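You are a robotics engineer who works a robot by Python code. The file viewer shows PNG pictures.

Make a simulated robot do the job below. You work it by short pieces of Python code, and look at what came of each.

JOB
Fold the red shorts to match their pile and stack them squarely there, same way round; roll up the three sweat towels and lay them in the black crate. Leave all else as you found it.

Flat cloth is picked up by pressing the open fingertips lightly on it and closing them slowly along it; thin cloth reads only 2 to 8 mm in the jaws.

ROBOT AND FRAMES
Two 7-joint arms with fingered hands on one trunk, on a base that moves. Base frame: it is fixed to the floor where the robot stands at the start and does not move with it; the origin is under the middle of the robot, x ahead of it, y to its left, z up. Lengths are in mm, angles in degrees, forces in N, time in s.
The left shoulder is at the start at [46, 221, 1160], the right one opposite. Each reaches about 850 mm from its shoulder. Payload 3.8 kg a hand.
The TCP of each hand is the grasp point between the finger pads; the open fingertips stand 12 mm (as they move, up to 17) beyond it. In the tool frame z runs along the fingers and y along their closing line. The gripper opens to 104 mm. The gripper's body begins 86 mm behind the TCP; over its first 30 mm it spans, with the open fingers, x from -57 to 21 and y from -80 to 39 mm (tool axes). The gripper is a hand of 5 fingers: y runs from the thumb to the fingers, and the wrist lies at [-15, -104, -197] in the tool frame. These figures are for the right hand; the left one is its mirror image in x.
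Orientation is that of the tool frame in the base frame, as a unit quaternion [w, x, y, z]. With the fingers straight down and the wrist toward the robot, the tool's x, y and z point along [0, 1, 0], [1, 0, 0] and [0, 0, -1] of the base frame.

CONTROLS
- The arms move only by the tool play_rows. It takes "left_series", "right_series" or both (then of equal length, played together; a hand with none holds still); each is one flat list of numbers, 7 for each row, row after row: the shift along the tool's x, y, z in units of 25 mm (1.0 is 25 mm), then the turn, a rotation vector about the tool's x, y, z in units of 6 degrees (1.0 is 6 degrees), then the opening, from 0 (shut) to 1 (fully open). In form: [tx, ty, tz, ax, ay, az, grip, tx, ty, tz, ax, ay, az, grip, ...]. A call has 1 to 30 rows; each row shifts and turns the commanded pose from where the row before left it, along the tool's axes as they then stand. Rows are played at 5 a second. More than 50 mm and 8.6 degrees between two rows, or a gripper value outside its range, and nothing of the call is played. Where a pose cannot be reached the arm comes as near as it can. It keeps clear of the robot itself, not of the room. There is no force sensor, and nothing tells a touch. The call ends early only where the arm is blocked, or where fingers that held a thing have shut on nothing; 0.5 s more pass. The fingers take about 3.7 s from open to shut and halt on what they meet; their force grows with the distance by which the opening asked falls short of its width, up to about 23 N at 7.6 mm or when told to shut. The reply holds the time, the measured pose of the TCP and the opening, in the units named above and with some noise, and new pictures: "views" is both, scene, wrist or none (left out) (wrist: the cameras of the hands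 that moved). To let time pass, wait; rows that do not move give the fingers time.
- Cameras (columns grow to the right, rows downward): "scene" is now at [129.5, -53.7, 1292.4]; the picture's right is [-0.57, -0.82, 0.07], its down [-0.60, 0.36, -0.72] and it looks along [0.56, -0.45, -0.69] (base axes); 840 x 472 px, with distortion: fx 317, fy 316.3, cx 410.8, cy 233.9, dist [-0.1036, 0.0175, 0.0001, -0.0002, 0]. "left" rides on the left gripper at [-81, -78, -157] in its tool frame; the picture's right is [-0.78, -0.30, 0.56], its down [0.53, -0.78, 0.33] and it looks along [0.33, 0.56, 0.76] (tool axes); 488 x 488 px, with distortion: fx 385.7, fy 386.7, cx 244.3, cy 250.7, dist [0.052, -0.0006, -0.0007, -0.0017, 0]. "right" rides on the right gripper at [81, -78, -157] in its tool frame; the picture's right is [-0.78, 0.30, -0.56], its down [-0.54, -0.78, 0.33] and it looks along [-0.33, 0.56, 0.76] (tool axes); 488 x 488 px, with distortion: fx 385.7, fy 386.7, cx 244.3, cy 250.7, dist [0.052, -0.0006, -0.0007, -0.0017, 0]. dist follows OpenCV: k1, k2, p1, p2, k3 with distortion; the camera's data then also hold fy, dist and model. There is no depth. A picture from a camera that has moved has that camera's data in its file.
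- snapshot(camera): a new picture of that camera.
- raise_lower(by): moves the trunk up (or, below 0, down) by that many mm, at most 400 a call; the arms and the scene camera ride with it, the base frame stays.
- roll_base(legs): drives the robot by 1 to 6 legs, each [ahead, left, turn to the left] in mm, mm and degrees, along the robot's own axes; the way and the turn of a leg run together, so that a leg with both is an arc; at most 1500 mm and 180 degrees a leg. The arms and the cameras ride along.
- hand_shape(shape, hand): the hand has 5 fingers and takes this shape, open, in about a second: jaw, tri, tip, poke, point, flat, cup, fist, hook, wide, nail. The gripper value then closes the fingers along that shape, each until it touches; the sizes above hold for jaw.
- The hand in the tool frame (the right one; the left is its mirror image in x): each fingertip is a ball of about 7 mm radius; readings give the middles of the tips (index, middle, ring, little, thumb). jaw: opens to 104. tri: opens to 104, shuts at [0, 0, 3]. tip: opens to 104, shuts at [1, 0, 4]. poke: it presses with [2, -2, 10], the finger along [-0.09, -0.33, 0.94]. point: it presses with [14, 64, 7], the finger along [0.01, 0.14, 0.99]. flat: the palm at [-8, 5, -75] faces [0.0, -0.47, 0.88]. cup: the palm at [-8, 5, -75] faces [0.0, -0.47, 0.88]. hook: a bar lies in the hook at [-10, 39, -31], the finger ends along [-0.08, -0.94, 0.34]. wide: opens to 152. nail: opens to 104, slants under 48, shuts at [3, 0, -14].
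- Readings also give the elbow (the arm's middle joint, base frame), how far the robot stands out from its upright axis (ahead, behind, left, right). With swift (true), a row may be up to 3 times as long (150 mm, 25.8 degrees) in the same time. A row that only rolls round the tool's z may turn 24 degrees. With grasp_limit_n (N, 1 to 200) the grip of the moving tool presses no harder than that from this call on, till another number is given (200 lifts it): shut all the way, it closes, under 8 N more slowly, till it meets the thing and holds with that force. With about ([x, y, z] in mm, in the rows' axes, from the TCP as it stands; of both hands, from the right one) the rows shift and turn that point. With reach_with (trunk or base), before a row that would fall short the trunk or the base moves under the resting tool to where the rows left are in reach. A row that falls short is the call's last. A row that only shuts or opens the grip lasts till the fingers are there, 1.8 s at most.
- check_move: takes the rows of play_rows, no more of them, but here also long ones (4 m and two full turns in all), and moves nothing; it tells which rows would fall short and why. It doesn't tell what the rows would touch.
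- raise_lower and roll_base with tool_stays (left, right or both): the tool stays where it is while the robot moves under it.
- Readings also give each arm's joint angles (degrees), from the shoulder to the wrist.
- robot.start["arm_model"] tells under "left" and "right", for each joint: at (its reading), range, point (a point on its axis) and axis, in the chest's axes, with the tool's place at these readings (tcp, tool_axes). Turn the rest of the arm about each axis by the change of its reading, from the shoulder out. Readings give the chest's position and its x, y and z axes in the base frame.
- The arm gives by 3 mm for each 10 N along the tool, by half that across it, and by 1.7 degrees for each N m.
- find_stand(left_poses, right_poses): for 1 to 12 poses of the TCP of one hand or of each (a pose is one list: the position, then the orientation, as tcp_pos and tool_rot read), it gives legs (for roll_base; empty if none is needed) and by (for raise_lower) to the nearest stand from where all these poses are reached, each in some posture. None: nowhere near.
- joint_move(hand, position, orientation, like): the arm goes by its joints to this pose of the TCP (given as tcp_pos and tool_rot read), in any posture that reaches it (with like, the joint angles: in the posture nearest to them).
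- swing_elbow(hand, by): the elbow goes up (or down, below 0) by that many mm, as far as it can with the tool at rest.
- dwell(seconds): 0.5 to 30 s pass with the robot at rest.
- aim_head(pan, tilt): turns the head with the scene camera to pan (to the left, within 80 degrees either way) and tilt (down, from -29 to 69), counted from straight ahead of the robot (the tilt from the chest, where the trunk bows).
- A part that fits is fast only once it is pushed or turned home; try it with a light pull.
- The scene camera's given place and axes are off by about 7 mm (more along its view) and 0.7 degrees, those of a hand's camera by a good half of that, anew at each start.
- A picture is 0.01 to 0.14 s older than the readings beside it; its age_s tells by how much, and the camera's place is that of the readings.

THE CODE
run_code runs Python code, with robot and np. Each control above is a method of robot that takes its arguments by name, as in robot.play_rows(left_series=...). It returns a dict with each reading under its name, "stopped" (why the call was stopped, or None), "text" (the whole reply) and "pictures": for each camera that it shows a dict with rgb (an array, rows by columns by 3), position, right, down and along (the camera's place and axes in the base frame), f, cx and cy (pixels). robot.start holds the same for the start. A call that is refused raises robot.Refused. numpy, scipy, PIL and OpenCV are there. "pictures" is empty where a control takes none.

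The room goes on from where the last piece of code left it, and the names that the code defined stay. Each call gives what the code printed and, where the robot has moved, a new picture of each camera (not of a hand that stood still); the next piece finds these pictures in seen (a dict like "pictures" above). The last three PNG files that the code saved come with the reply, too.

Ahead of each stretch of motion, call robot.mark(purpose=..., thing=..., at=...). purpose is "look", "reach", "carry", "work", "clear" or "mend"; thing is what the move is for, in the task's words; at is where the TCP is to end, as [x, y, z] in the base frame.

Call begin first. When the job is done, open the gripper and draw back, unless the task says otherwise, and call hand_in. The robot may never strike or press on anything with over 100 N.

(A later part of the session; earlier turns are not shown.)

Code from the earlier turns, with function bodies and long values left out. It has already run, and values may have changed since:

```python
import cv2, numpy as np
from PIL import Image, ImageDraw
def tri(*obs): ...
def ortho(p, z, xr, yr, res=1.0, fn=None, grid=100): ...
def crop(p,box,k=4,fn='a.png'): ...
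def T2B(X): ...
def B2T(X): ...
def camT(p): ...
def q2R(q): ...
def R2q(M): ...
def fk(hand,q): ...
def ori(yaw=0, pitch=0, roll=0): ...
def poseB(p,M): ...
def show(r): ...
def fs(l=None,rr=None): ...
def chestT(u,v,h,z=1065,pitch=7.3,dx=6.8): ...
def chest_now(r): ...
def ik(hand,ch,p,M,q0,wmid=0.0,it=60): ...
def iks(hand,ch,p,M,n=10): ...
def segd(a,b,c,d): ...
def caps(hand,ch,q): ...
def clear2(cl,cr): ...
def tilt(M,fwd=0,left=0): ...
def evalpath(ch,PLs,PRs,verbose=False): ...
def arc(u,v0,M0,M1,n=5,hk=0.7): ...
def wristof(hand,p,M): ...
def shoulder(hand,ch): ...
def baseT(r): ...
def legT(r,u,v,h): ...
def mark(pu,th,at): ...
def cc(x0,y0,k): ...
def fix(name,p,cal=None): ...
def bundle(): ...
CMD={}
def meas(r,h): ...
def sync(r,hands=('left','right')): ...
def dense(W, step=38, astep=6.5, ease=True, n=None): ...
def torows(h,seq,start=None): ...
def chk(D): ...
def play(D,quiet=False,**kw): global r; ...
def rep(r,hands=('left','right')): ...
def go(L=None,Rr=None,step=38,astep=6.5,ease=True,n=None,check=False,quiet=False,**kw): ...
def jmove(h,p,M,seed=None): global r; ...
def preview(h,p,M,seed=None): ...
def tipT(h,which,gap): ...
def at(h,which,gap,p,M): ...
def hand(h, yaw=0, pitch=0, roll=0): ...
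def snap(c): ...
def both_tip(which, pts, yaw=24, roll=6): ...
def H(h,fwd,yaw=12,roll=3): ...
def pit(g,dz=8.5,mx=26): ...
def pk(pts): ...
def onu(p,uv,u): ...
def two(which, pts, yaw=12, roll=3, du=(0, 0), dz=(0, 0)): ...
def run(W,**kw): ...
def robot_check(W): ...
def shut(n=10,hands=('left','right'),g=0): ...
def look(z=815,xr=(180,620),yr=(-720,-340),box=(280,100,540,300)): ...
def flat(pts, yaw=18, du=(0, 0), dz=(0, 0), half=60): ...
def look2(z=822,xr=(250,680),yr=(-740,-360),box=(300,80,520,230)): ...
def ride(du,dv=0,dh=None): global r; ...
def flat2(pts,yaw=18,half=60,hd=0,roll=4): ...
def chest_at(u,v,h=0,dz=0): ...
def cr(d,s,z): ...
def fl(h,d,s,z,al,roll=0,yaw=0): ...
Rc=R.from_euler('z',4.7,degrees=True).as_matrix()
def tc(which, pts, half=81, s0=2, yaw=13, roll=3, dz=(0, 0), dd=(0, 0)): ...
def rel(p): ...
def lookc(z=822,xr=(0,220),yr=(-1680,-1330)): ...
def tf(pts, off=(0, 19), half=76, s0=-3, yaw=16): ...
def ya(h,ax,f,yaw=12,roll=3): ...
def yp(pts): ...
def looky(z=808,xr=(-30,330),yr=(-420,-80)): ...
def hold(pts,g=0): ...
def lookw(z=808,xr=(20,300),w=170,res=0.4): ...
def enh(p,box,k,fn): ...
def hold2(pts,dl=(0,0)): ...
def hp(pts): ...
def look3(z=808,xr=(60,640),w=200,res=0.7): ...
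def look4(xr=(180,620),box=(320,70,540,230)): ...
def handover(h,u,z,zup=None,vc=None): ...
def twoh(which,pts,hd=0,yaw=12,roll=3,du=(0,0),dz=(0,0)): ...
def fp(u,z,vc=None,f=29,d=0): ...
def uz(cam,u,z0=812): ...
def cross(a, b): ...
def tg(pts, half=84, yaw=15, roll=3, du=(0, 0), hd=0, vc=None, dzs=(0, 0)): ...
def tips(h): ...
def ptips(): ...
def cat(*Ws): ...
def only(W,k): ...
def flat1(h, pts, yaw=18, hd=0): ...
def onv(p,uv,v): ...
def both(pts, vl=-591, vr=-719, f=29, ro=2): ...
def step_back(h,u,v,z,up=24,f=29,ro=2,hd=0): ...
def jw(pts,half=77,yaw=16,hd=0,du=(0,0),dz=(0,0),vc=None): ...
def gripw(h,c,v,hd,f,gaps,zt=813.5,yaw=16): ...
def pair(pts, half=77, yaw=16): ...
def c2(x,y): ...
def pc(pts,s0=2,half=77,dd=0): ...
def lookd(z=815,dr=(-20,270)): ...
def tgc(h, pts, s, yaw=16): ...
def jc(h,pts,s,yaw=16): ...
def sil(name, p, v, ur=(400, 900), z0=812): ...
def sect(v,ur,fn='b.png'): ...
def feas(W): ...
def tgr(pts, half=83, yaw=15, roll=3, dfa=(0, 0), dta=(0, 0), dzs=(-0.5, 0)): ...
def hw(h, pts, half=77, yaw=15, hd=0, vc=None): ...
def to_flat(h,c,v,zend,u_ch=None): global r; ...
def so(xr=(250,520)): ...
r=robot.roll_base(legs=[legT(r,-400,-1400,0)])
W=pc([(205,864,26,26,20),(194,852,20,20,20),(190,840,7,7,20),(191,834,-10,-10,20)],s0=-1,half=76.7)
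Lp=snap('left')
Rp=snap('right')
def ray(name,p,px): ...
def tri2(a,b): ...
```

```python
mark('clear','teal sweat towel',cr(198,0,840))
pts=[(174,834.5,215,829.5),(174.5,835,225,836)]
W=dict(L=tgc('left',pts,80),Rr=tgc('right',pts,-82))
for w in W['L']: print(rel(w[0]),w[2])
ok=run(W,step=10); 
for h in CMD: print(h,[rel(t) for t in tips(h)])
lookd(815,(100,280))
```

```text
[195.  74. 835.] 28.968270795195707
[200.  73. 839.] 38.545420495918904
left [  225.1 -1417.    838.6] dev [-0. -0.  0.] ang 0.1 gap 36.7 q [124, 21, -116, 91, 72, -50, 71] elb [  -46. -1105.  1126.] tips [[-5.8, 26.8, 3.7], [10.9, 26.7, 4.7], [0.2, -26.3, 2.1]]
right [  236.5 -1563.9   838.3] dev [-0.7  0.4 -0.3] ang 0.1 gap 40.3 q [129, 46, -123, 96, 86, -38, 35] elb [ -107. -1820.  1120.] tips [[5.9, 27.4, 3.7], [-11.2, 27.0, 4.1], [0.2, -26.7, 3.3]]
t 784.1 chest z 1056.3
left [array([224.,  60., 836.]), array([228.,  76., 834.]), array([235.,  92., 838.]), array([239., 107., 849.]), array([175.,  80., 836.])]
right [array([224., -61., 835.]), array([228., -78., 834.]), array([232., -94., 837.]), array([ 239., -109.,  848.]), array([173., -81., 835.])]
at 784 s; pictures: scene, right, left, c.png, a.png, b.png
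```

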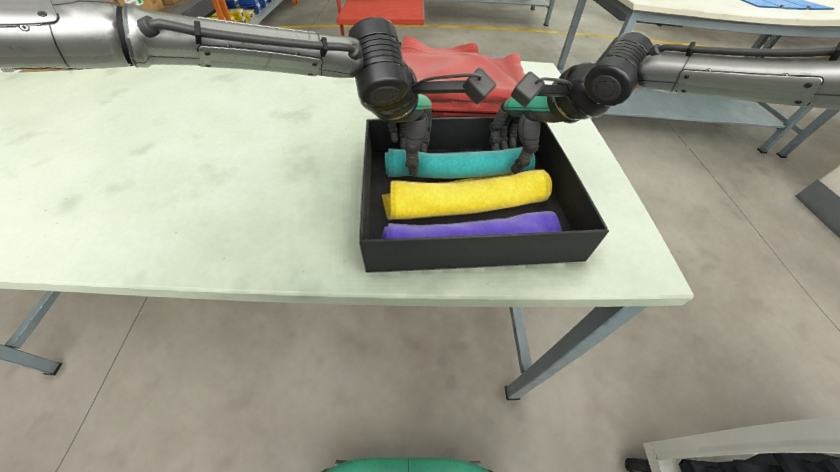

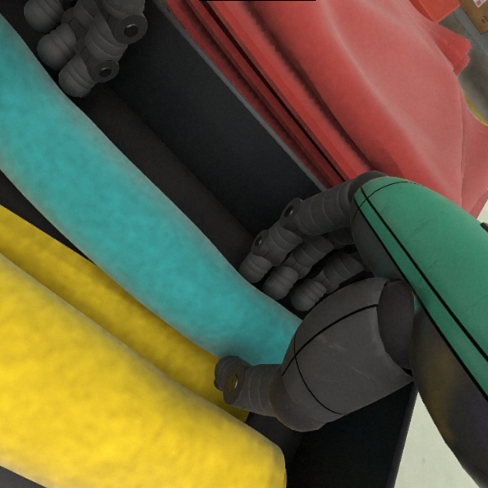

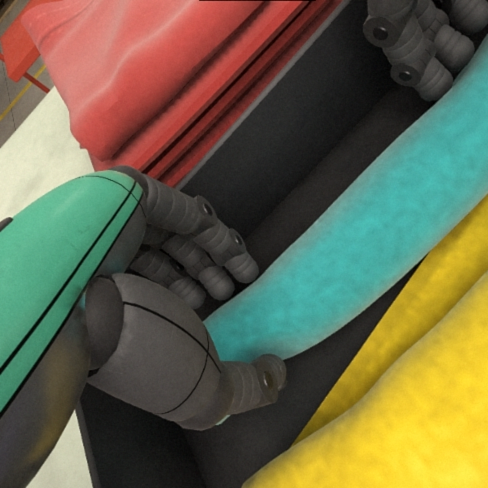

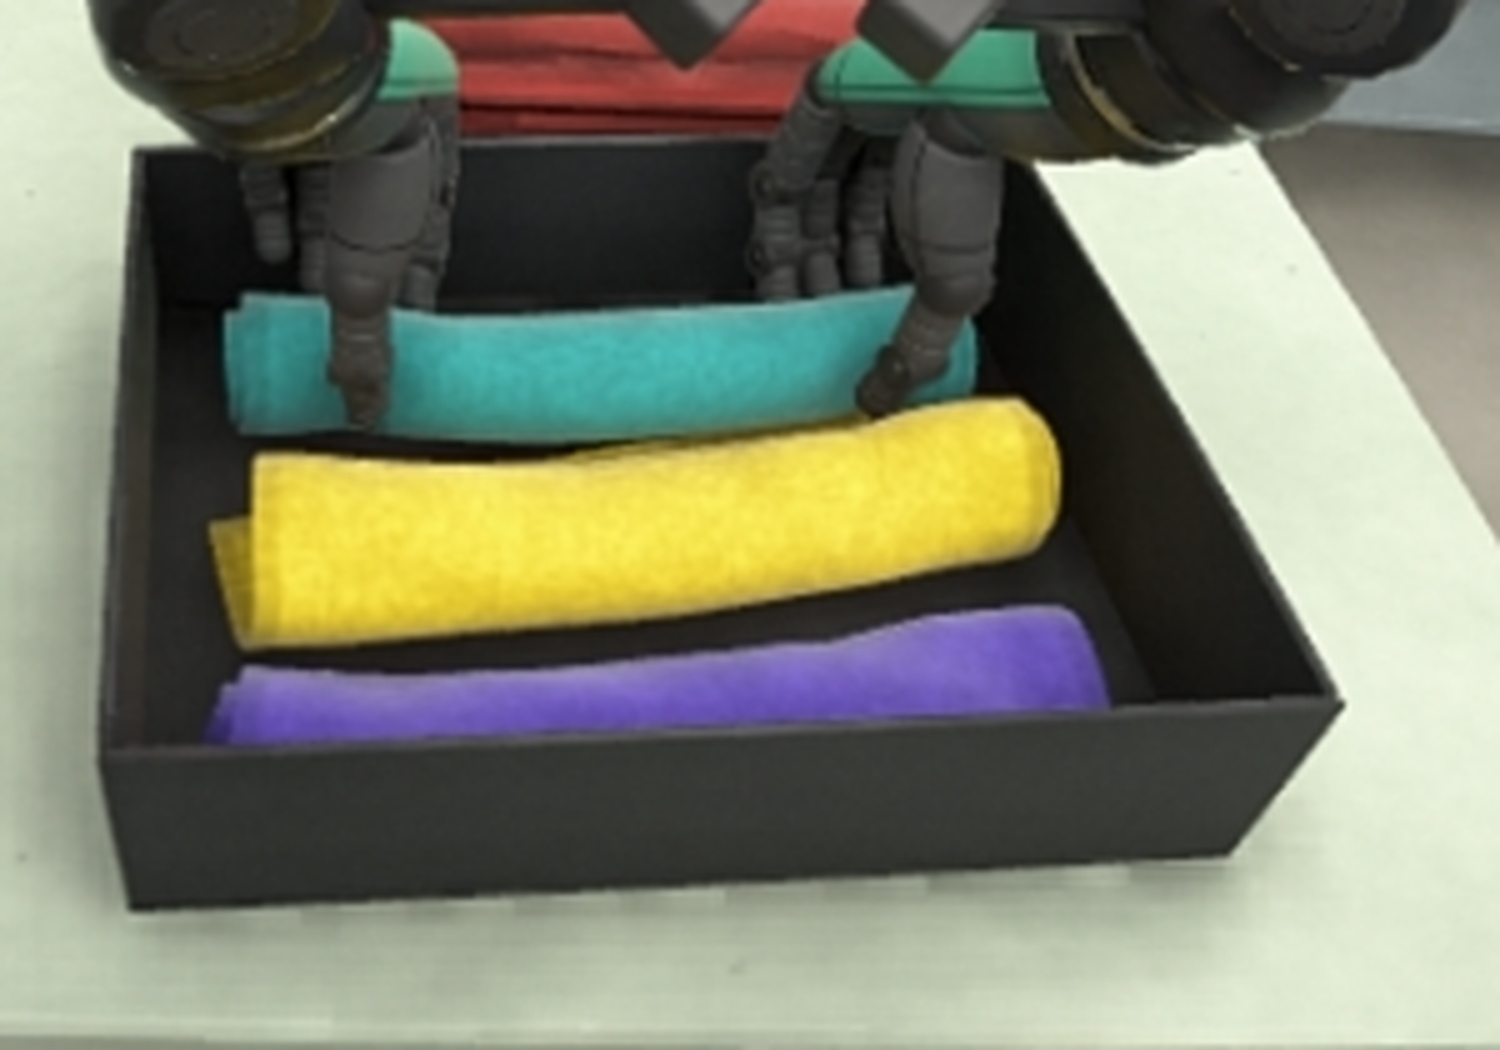

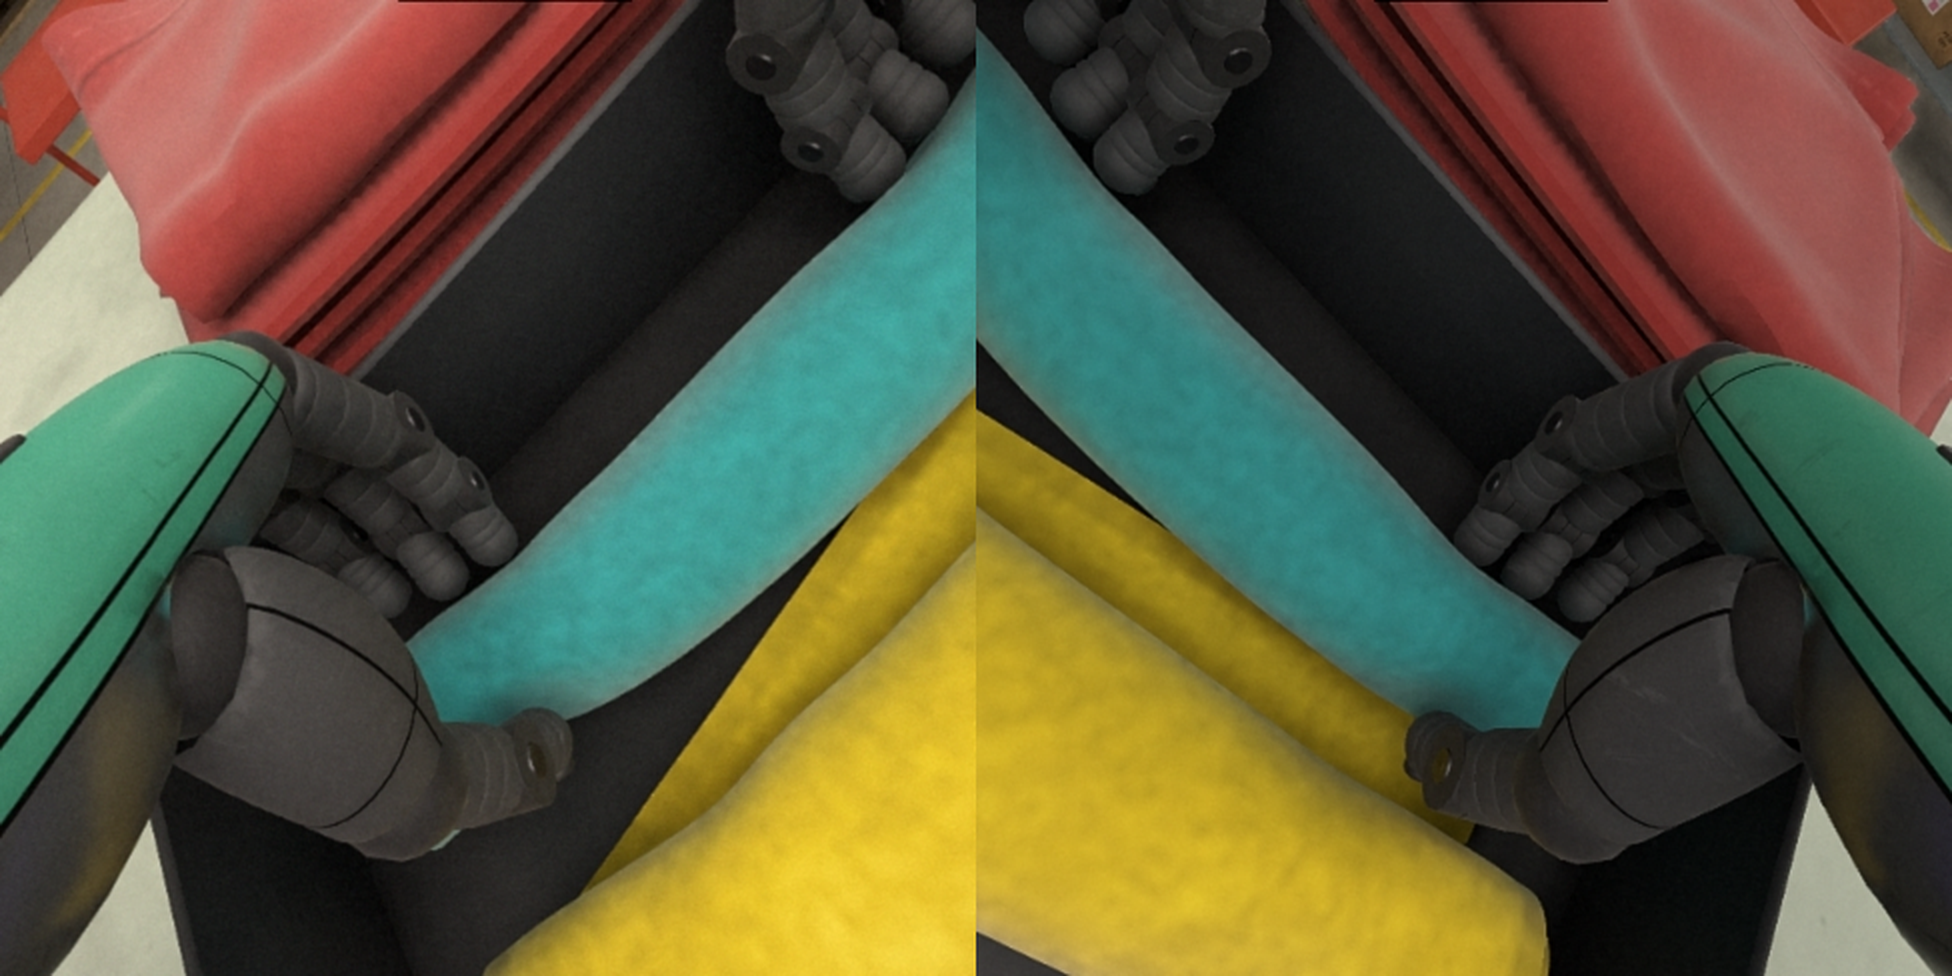

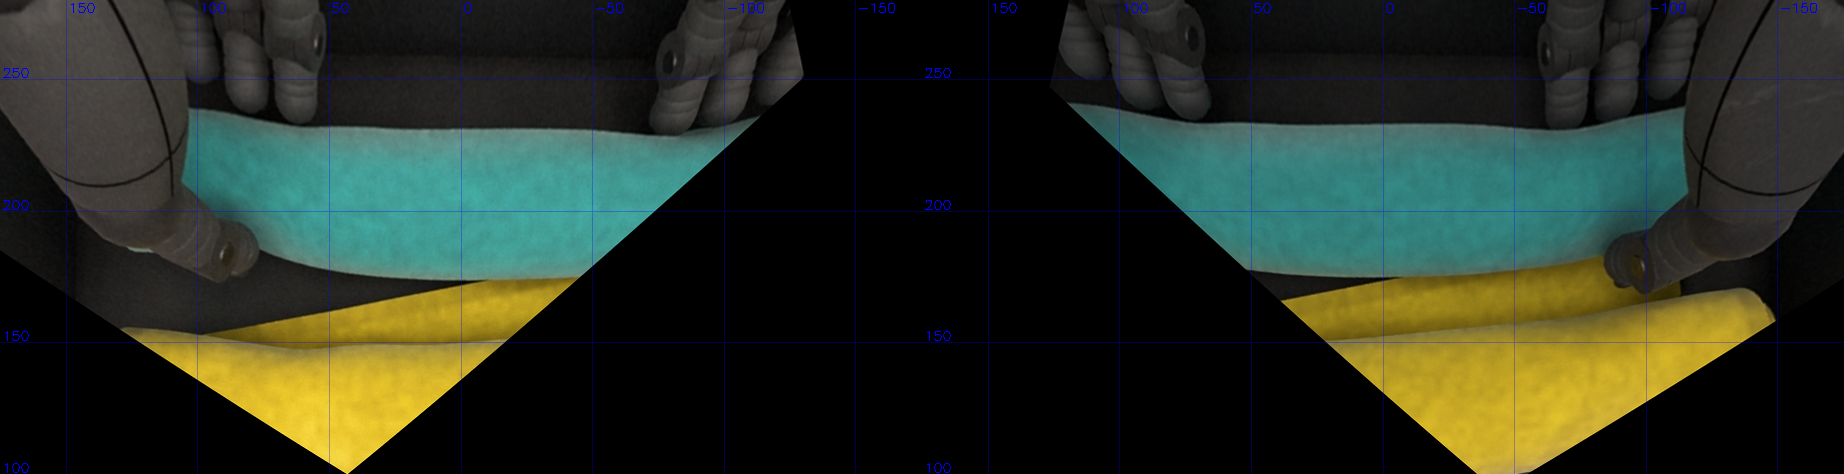

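```python
mark('clear','teal sweat towel',cr(192,0,905))
pts=[(174,848,224.5,852),(172,866,222,872),(166,900,217,907)]
W=dict(L=tgc('left',pts,80),Rr=tgc('right',pts,-82))
ok=run(W,step=18)
lookd(815,(0,290))
```

```text
left [  216.2 -1417.7   906.6] dev [-0.4  0.1  0. ] ang 0.3 gap 37.4 q [132, 24, -114, 98, 70, -54, 74] elb [  -63. -1093.  1161.] tips [[-5.8, 26.8, 3.7], [11.2, 27.7, 4.3], [0.2, -26.3, 2.1]]
right [  227.8 -1564.7   906.8] dev [-0.8  0.2  0.2] ang 0.1 gap 40.3 q [137, 51, -122, 104, 82, -41, 39] elb [ -134. -1839.  1140.] tips [[5.9, 27.4, 3.7], [-11.2, 27.0, 4.1], [-0.6, -27.9, 1.8]]
t 785.8 chest z 1055.6
at 786 s; pictures: scene, right, left, c.png, a.png, b.png
```

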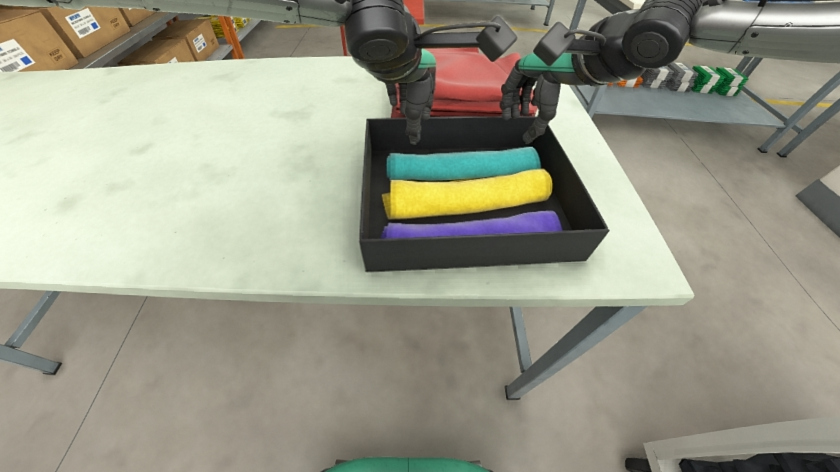

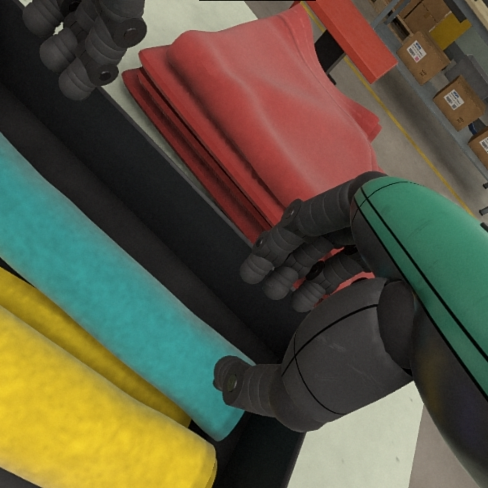

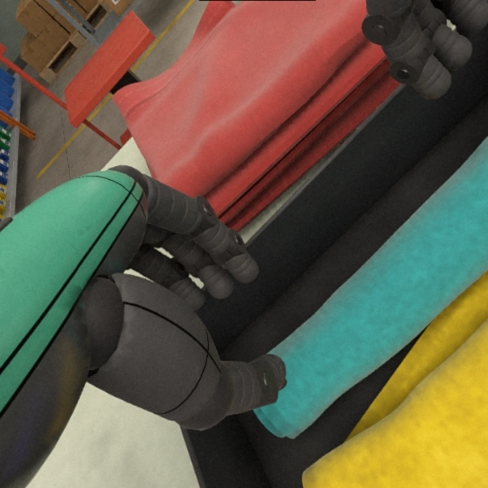

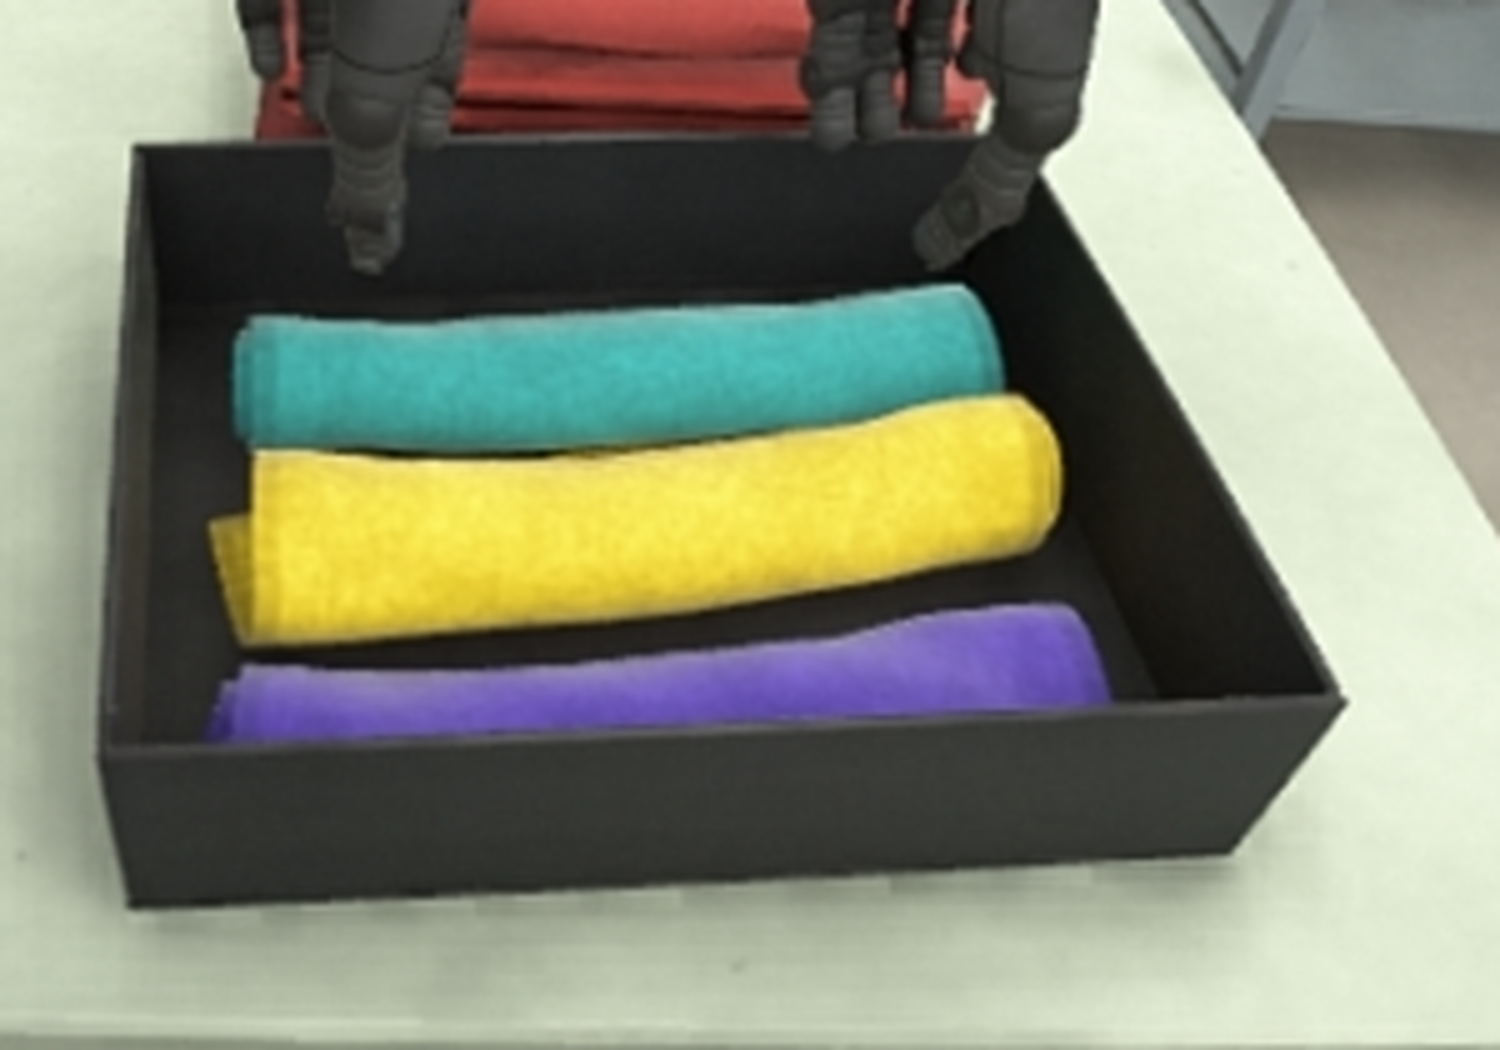

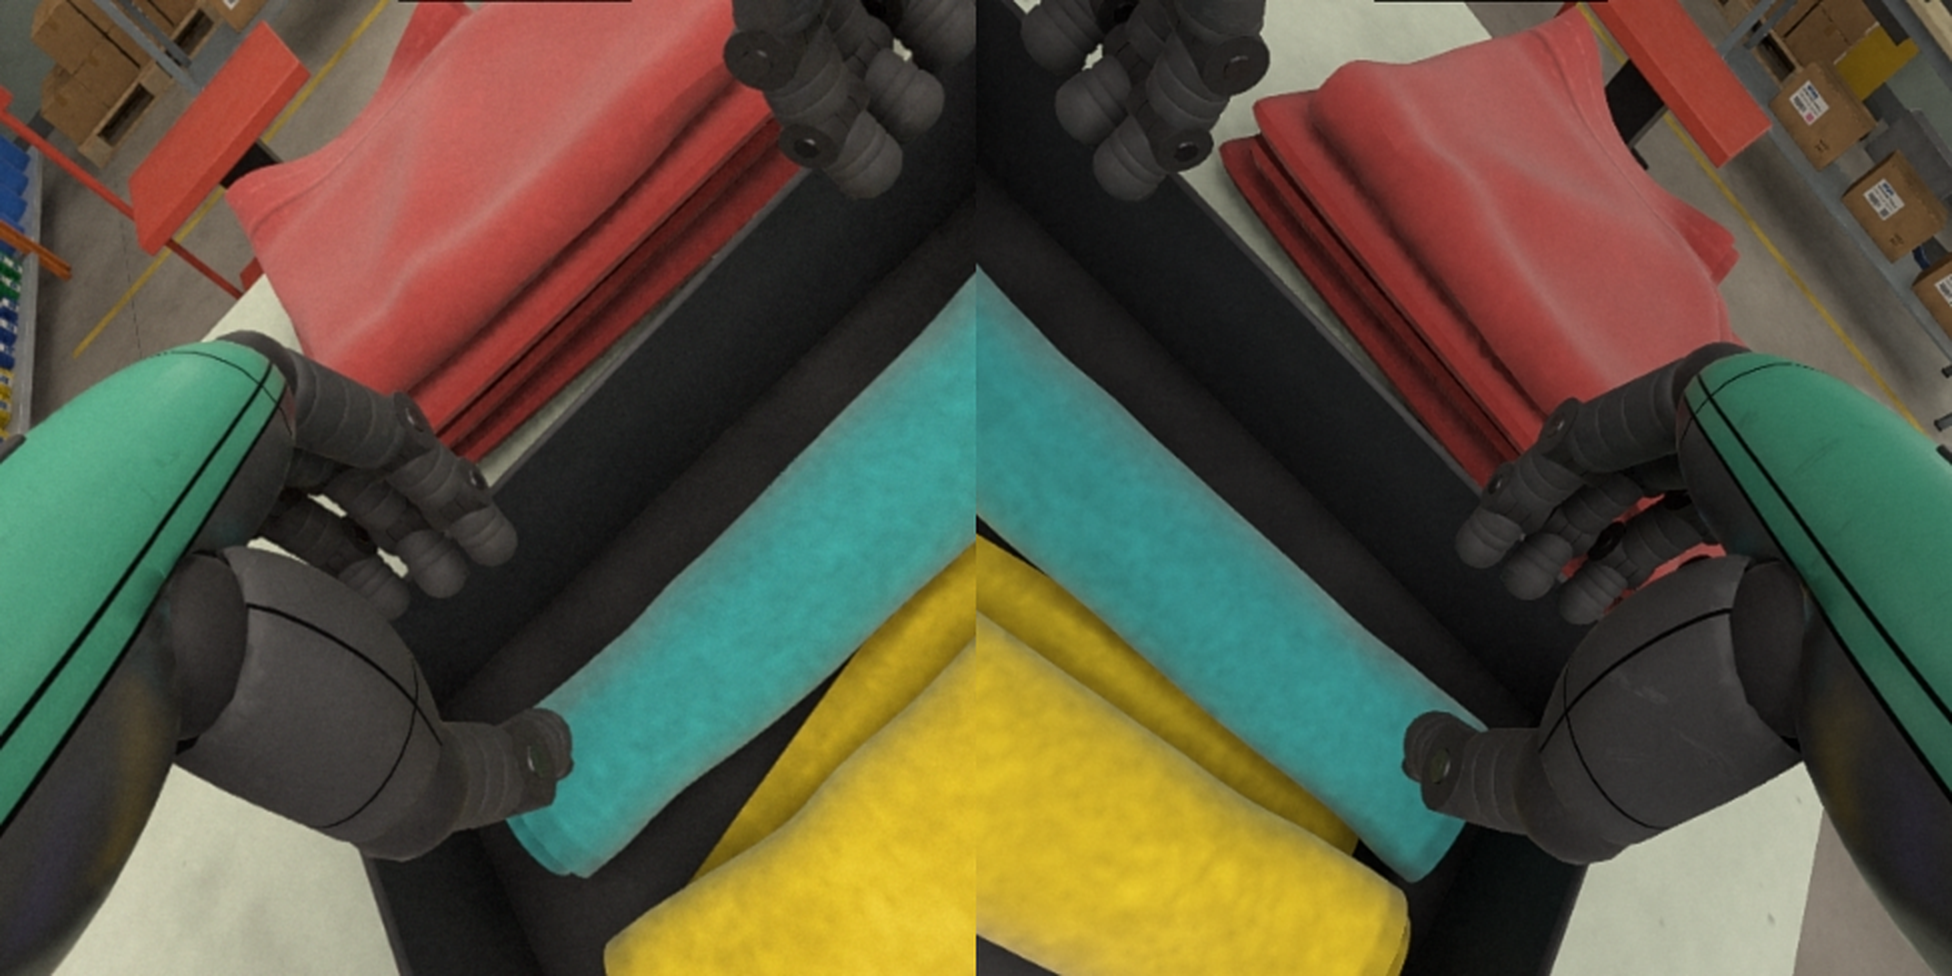

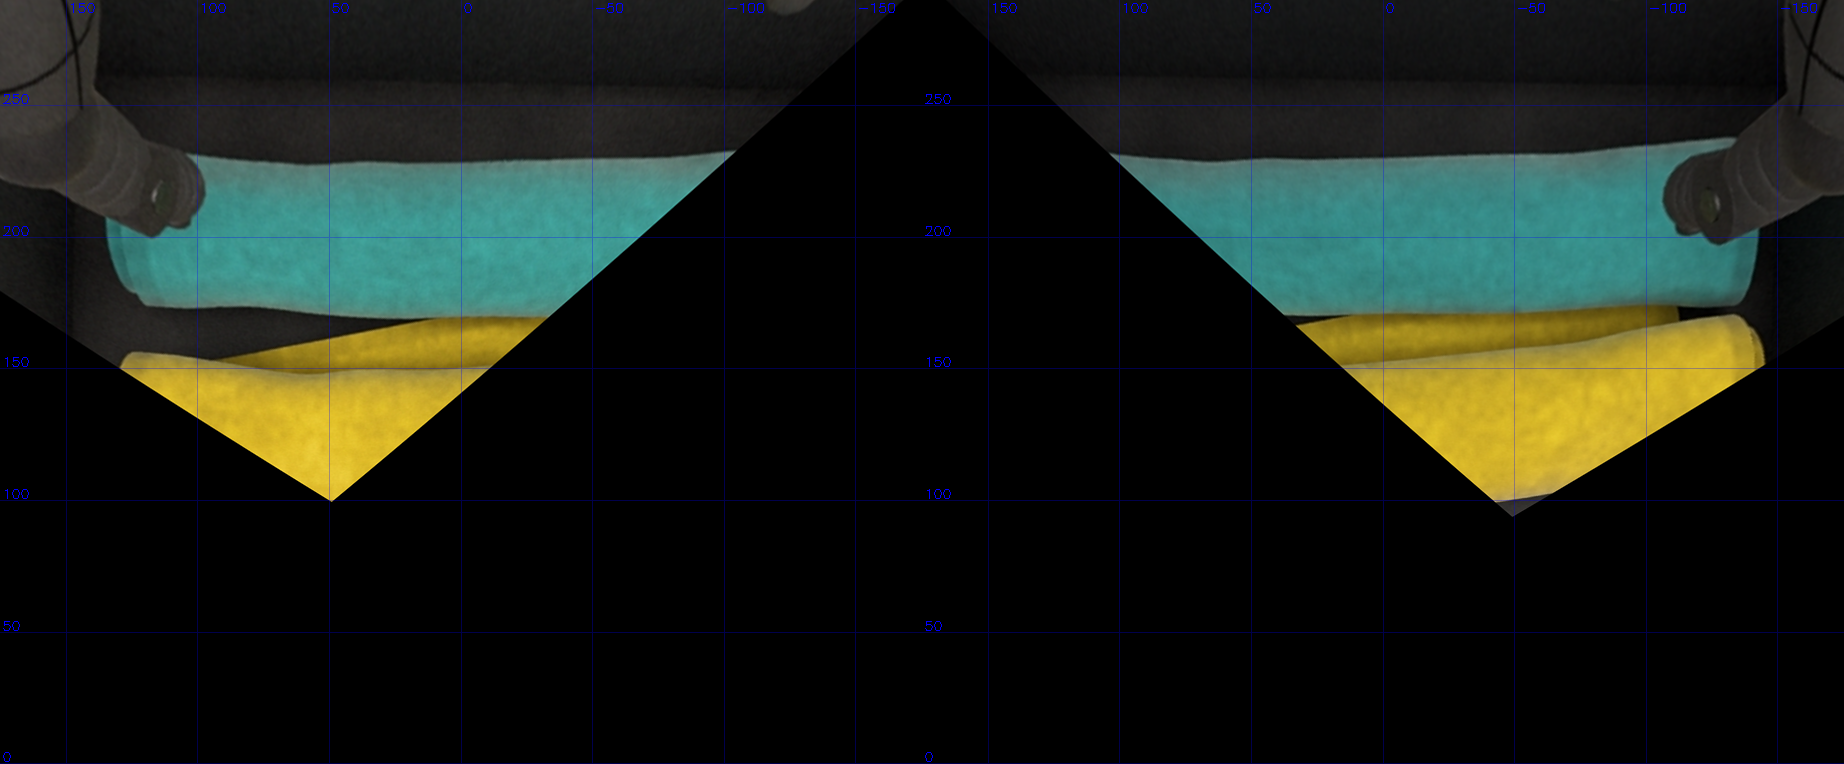

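```python
mark('clear','sweat towels and black crate',(70,-1410,1010))
W=dict(L=[(np.array([180,-1375,975.]),ya('left',3,5,15,3),75),(np.array([70,-1230,1010.]),ya('left',0,5,15,3),104)],
       Rr=[(np.array([185,-1580,975.]),ya('right',3,5,15,3),75),(np.array([70,-1620,1010.]),ya('right',0,5,15,3),104)])
ok=run(W,step=36)
S_=snap('scene'); crop(S_,(330,10,650,290),5,'c.png')
```

```text
left [   69.7 -1229.2  1010. ] dev [-0.3  0.8  0. ] ang 0.2 gap 96.1 q [149, 72, -106, 131, 89, -70, 47] elb [-227. -917. 1120.] tips [[-5.9, 54.6, 4.2], [10.7, 58.3, 4.7], [0.8, -59.1, 1.5]]
right [   69.4 -1620.1  1010.1] dev [-0.6 -0.1  0.1] ang 0.2 gap 98.6 q [149, 79, -106, 130, 90, -71, 40] elb [ -248. -1910.  1099.] tips [[5.8, 59.5, 3.6], [-12.3, 58.7, 3.7], [0.1, -59.4, 0.4]]
t 789.1 chest z 1055.7
at 790 s; pictures: scene, right, left, c.png
```

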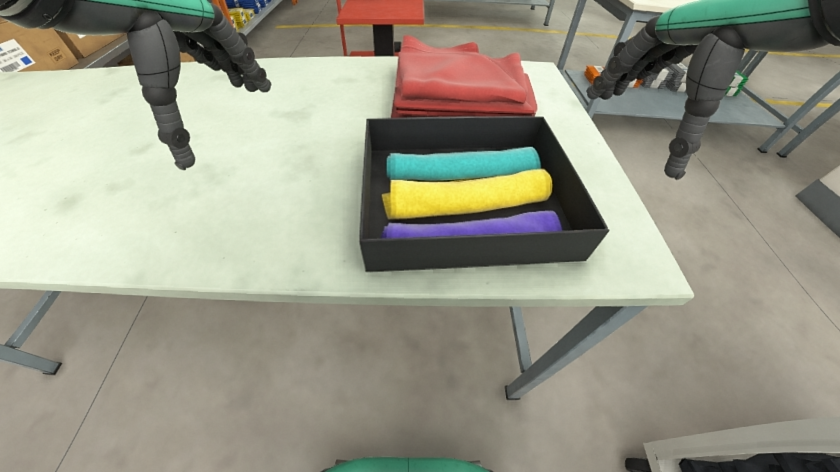

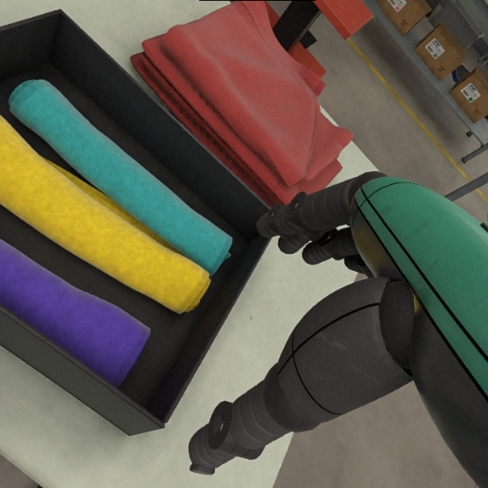

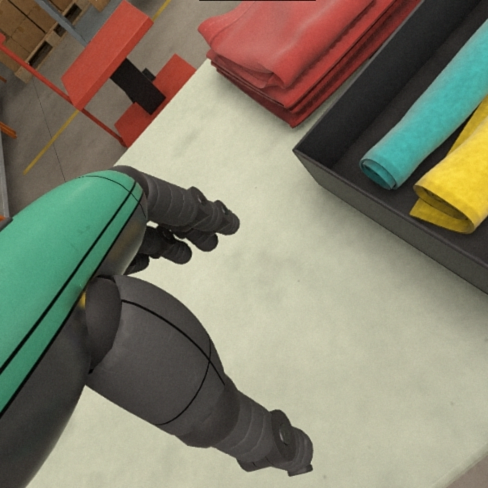

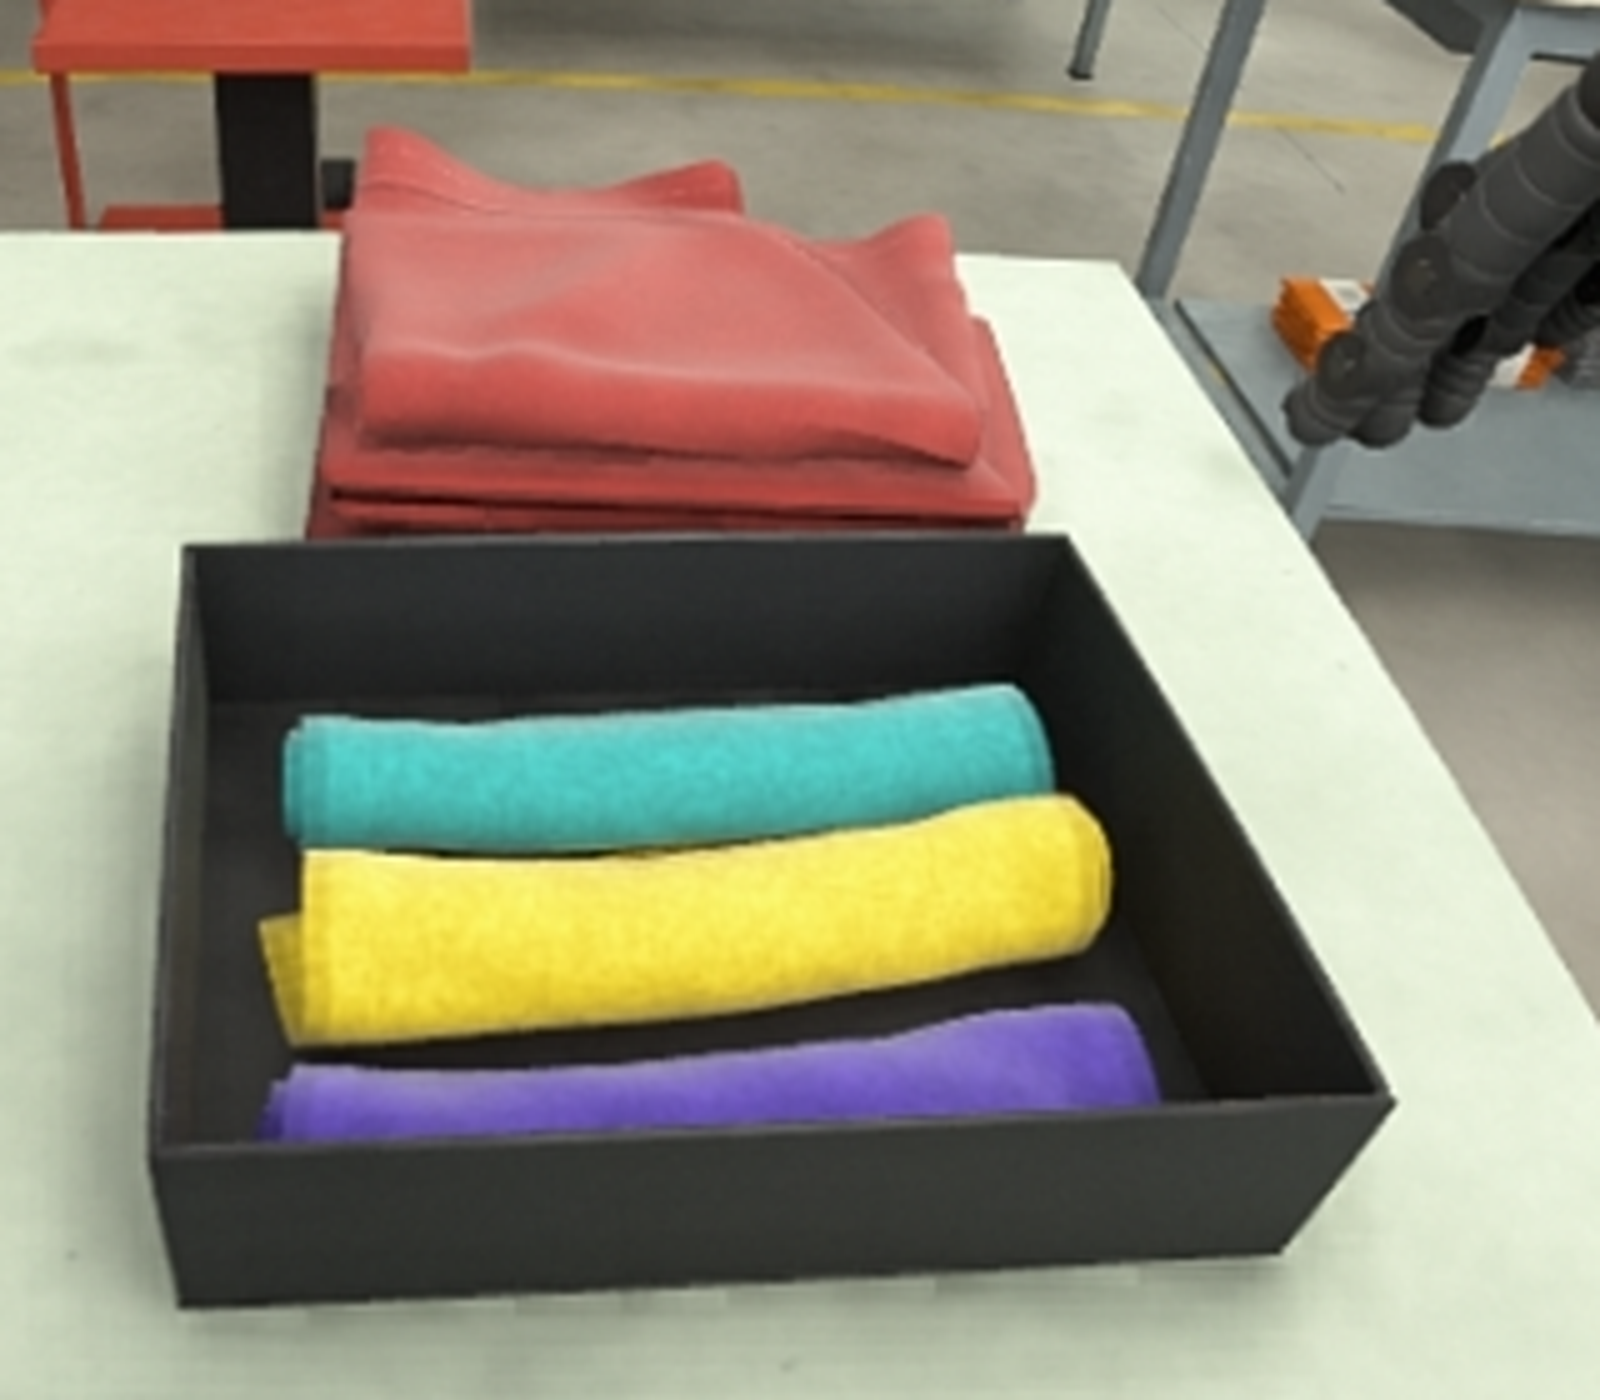

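```python
A={c:snap(c) for c in ('scene','left','right')}
r=robot.dwell(seconds=4)
B={c:snap(c) for c in ('scene','left','right')}
for c in A:
    d=np.abs(cv2.GaussianBlur(A[c]['rgb'],(0,0),2).astype(int)-cv2.GaussianBlur(B[c]['rgb'],(0,0),2).astype(int)).max(2); print(c,'changed px',(d>25).sum())
crop(B['left'],(330,90,488,260),7,'a.png'); crop(B['right'],(0,0,370,440),3,'c.png')
q=dict(fix('scene',B['scene'])); q['position']=Rc.T@(np.array(q['position'])-cr(0,0,0))
for k in ('right','down','along'): q[k]=Rc.T@np.array(q[k])
Image.fromarray(ortho(q,875,(-30,300),(-190,190),0.45,None,50)).save('b.png')
```

```text
scene changed px 0
left changed px 0
right changed px 0
at 800 s; pictures: scene, a.png, c.png, b.png
```

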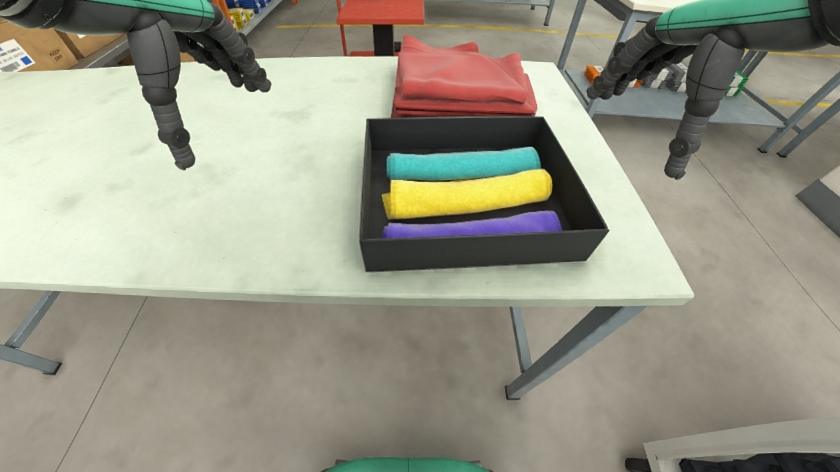

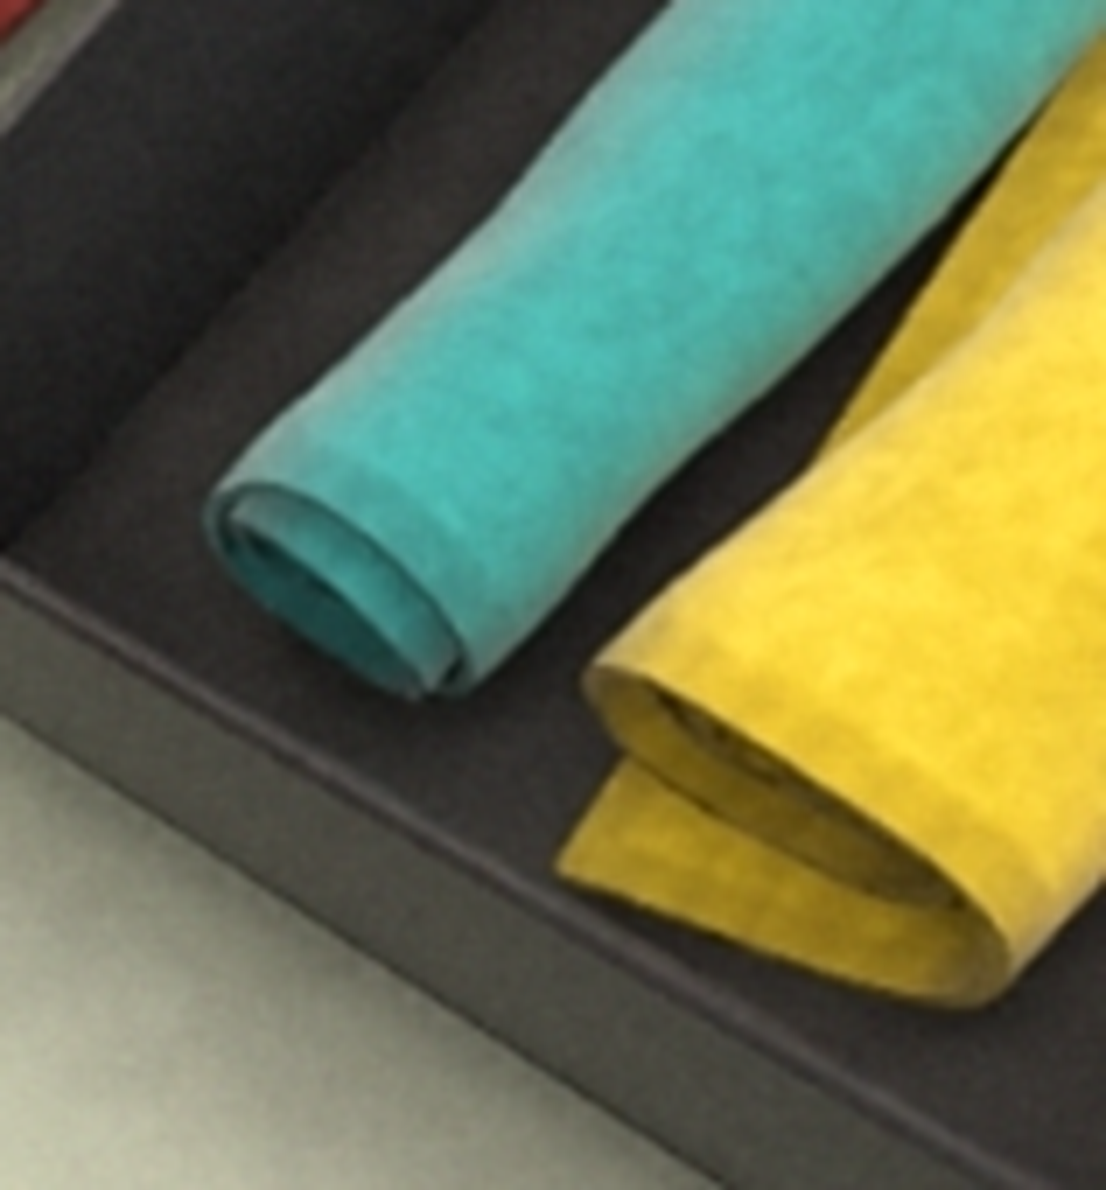

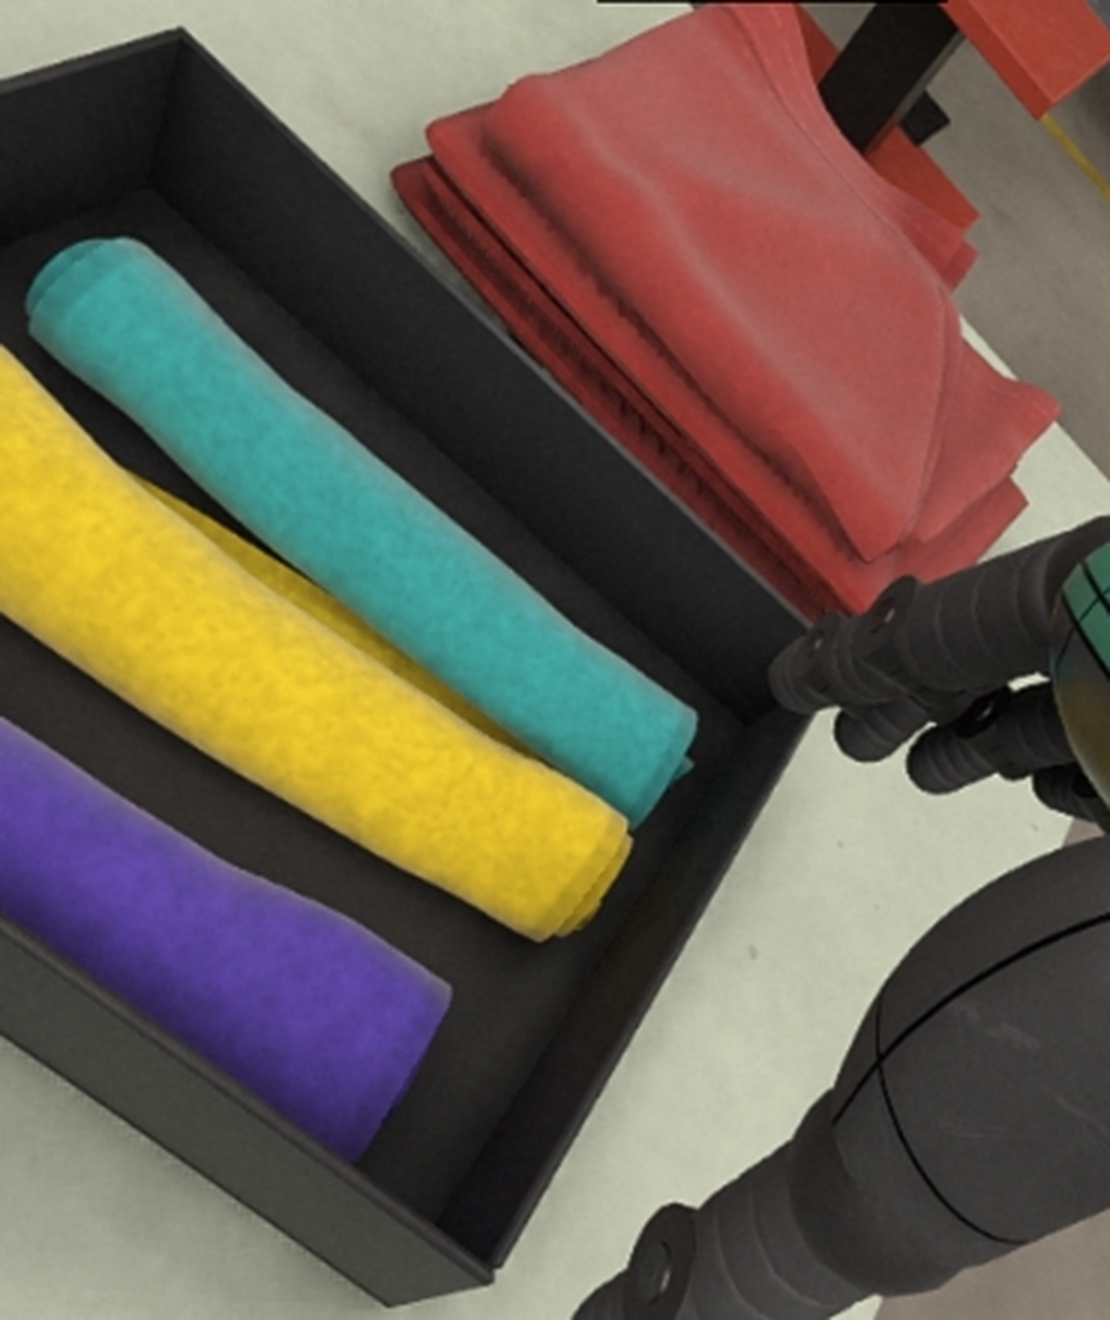

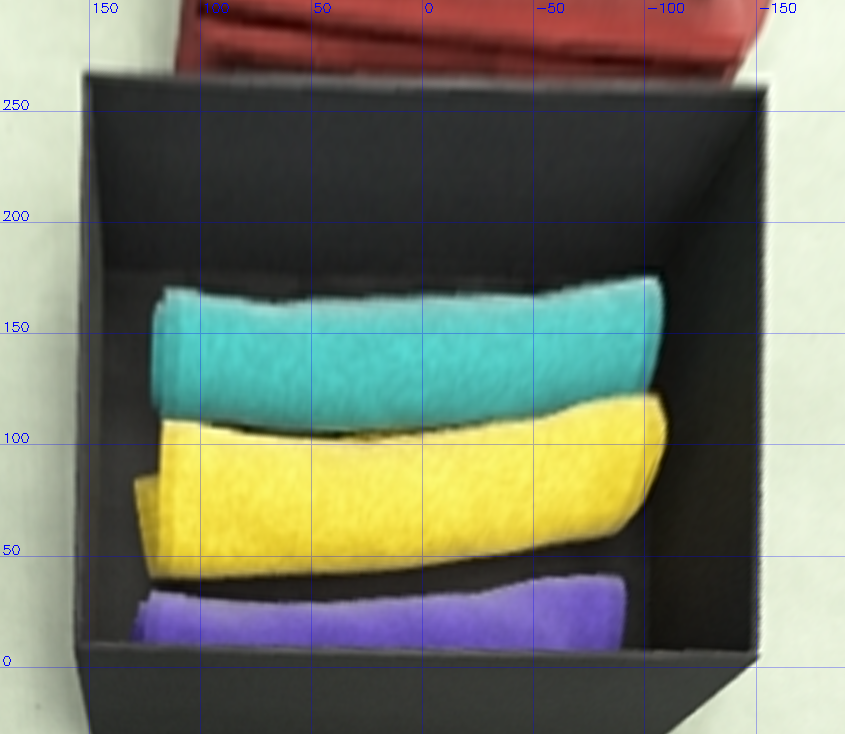

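Request:
hand_in()

```text
Handed in.
```

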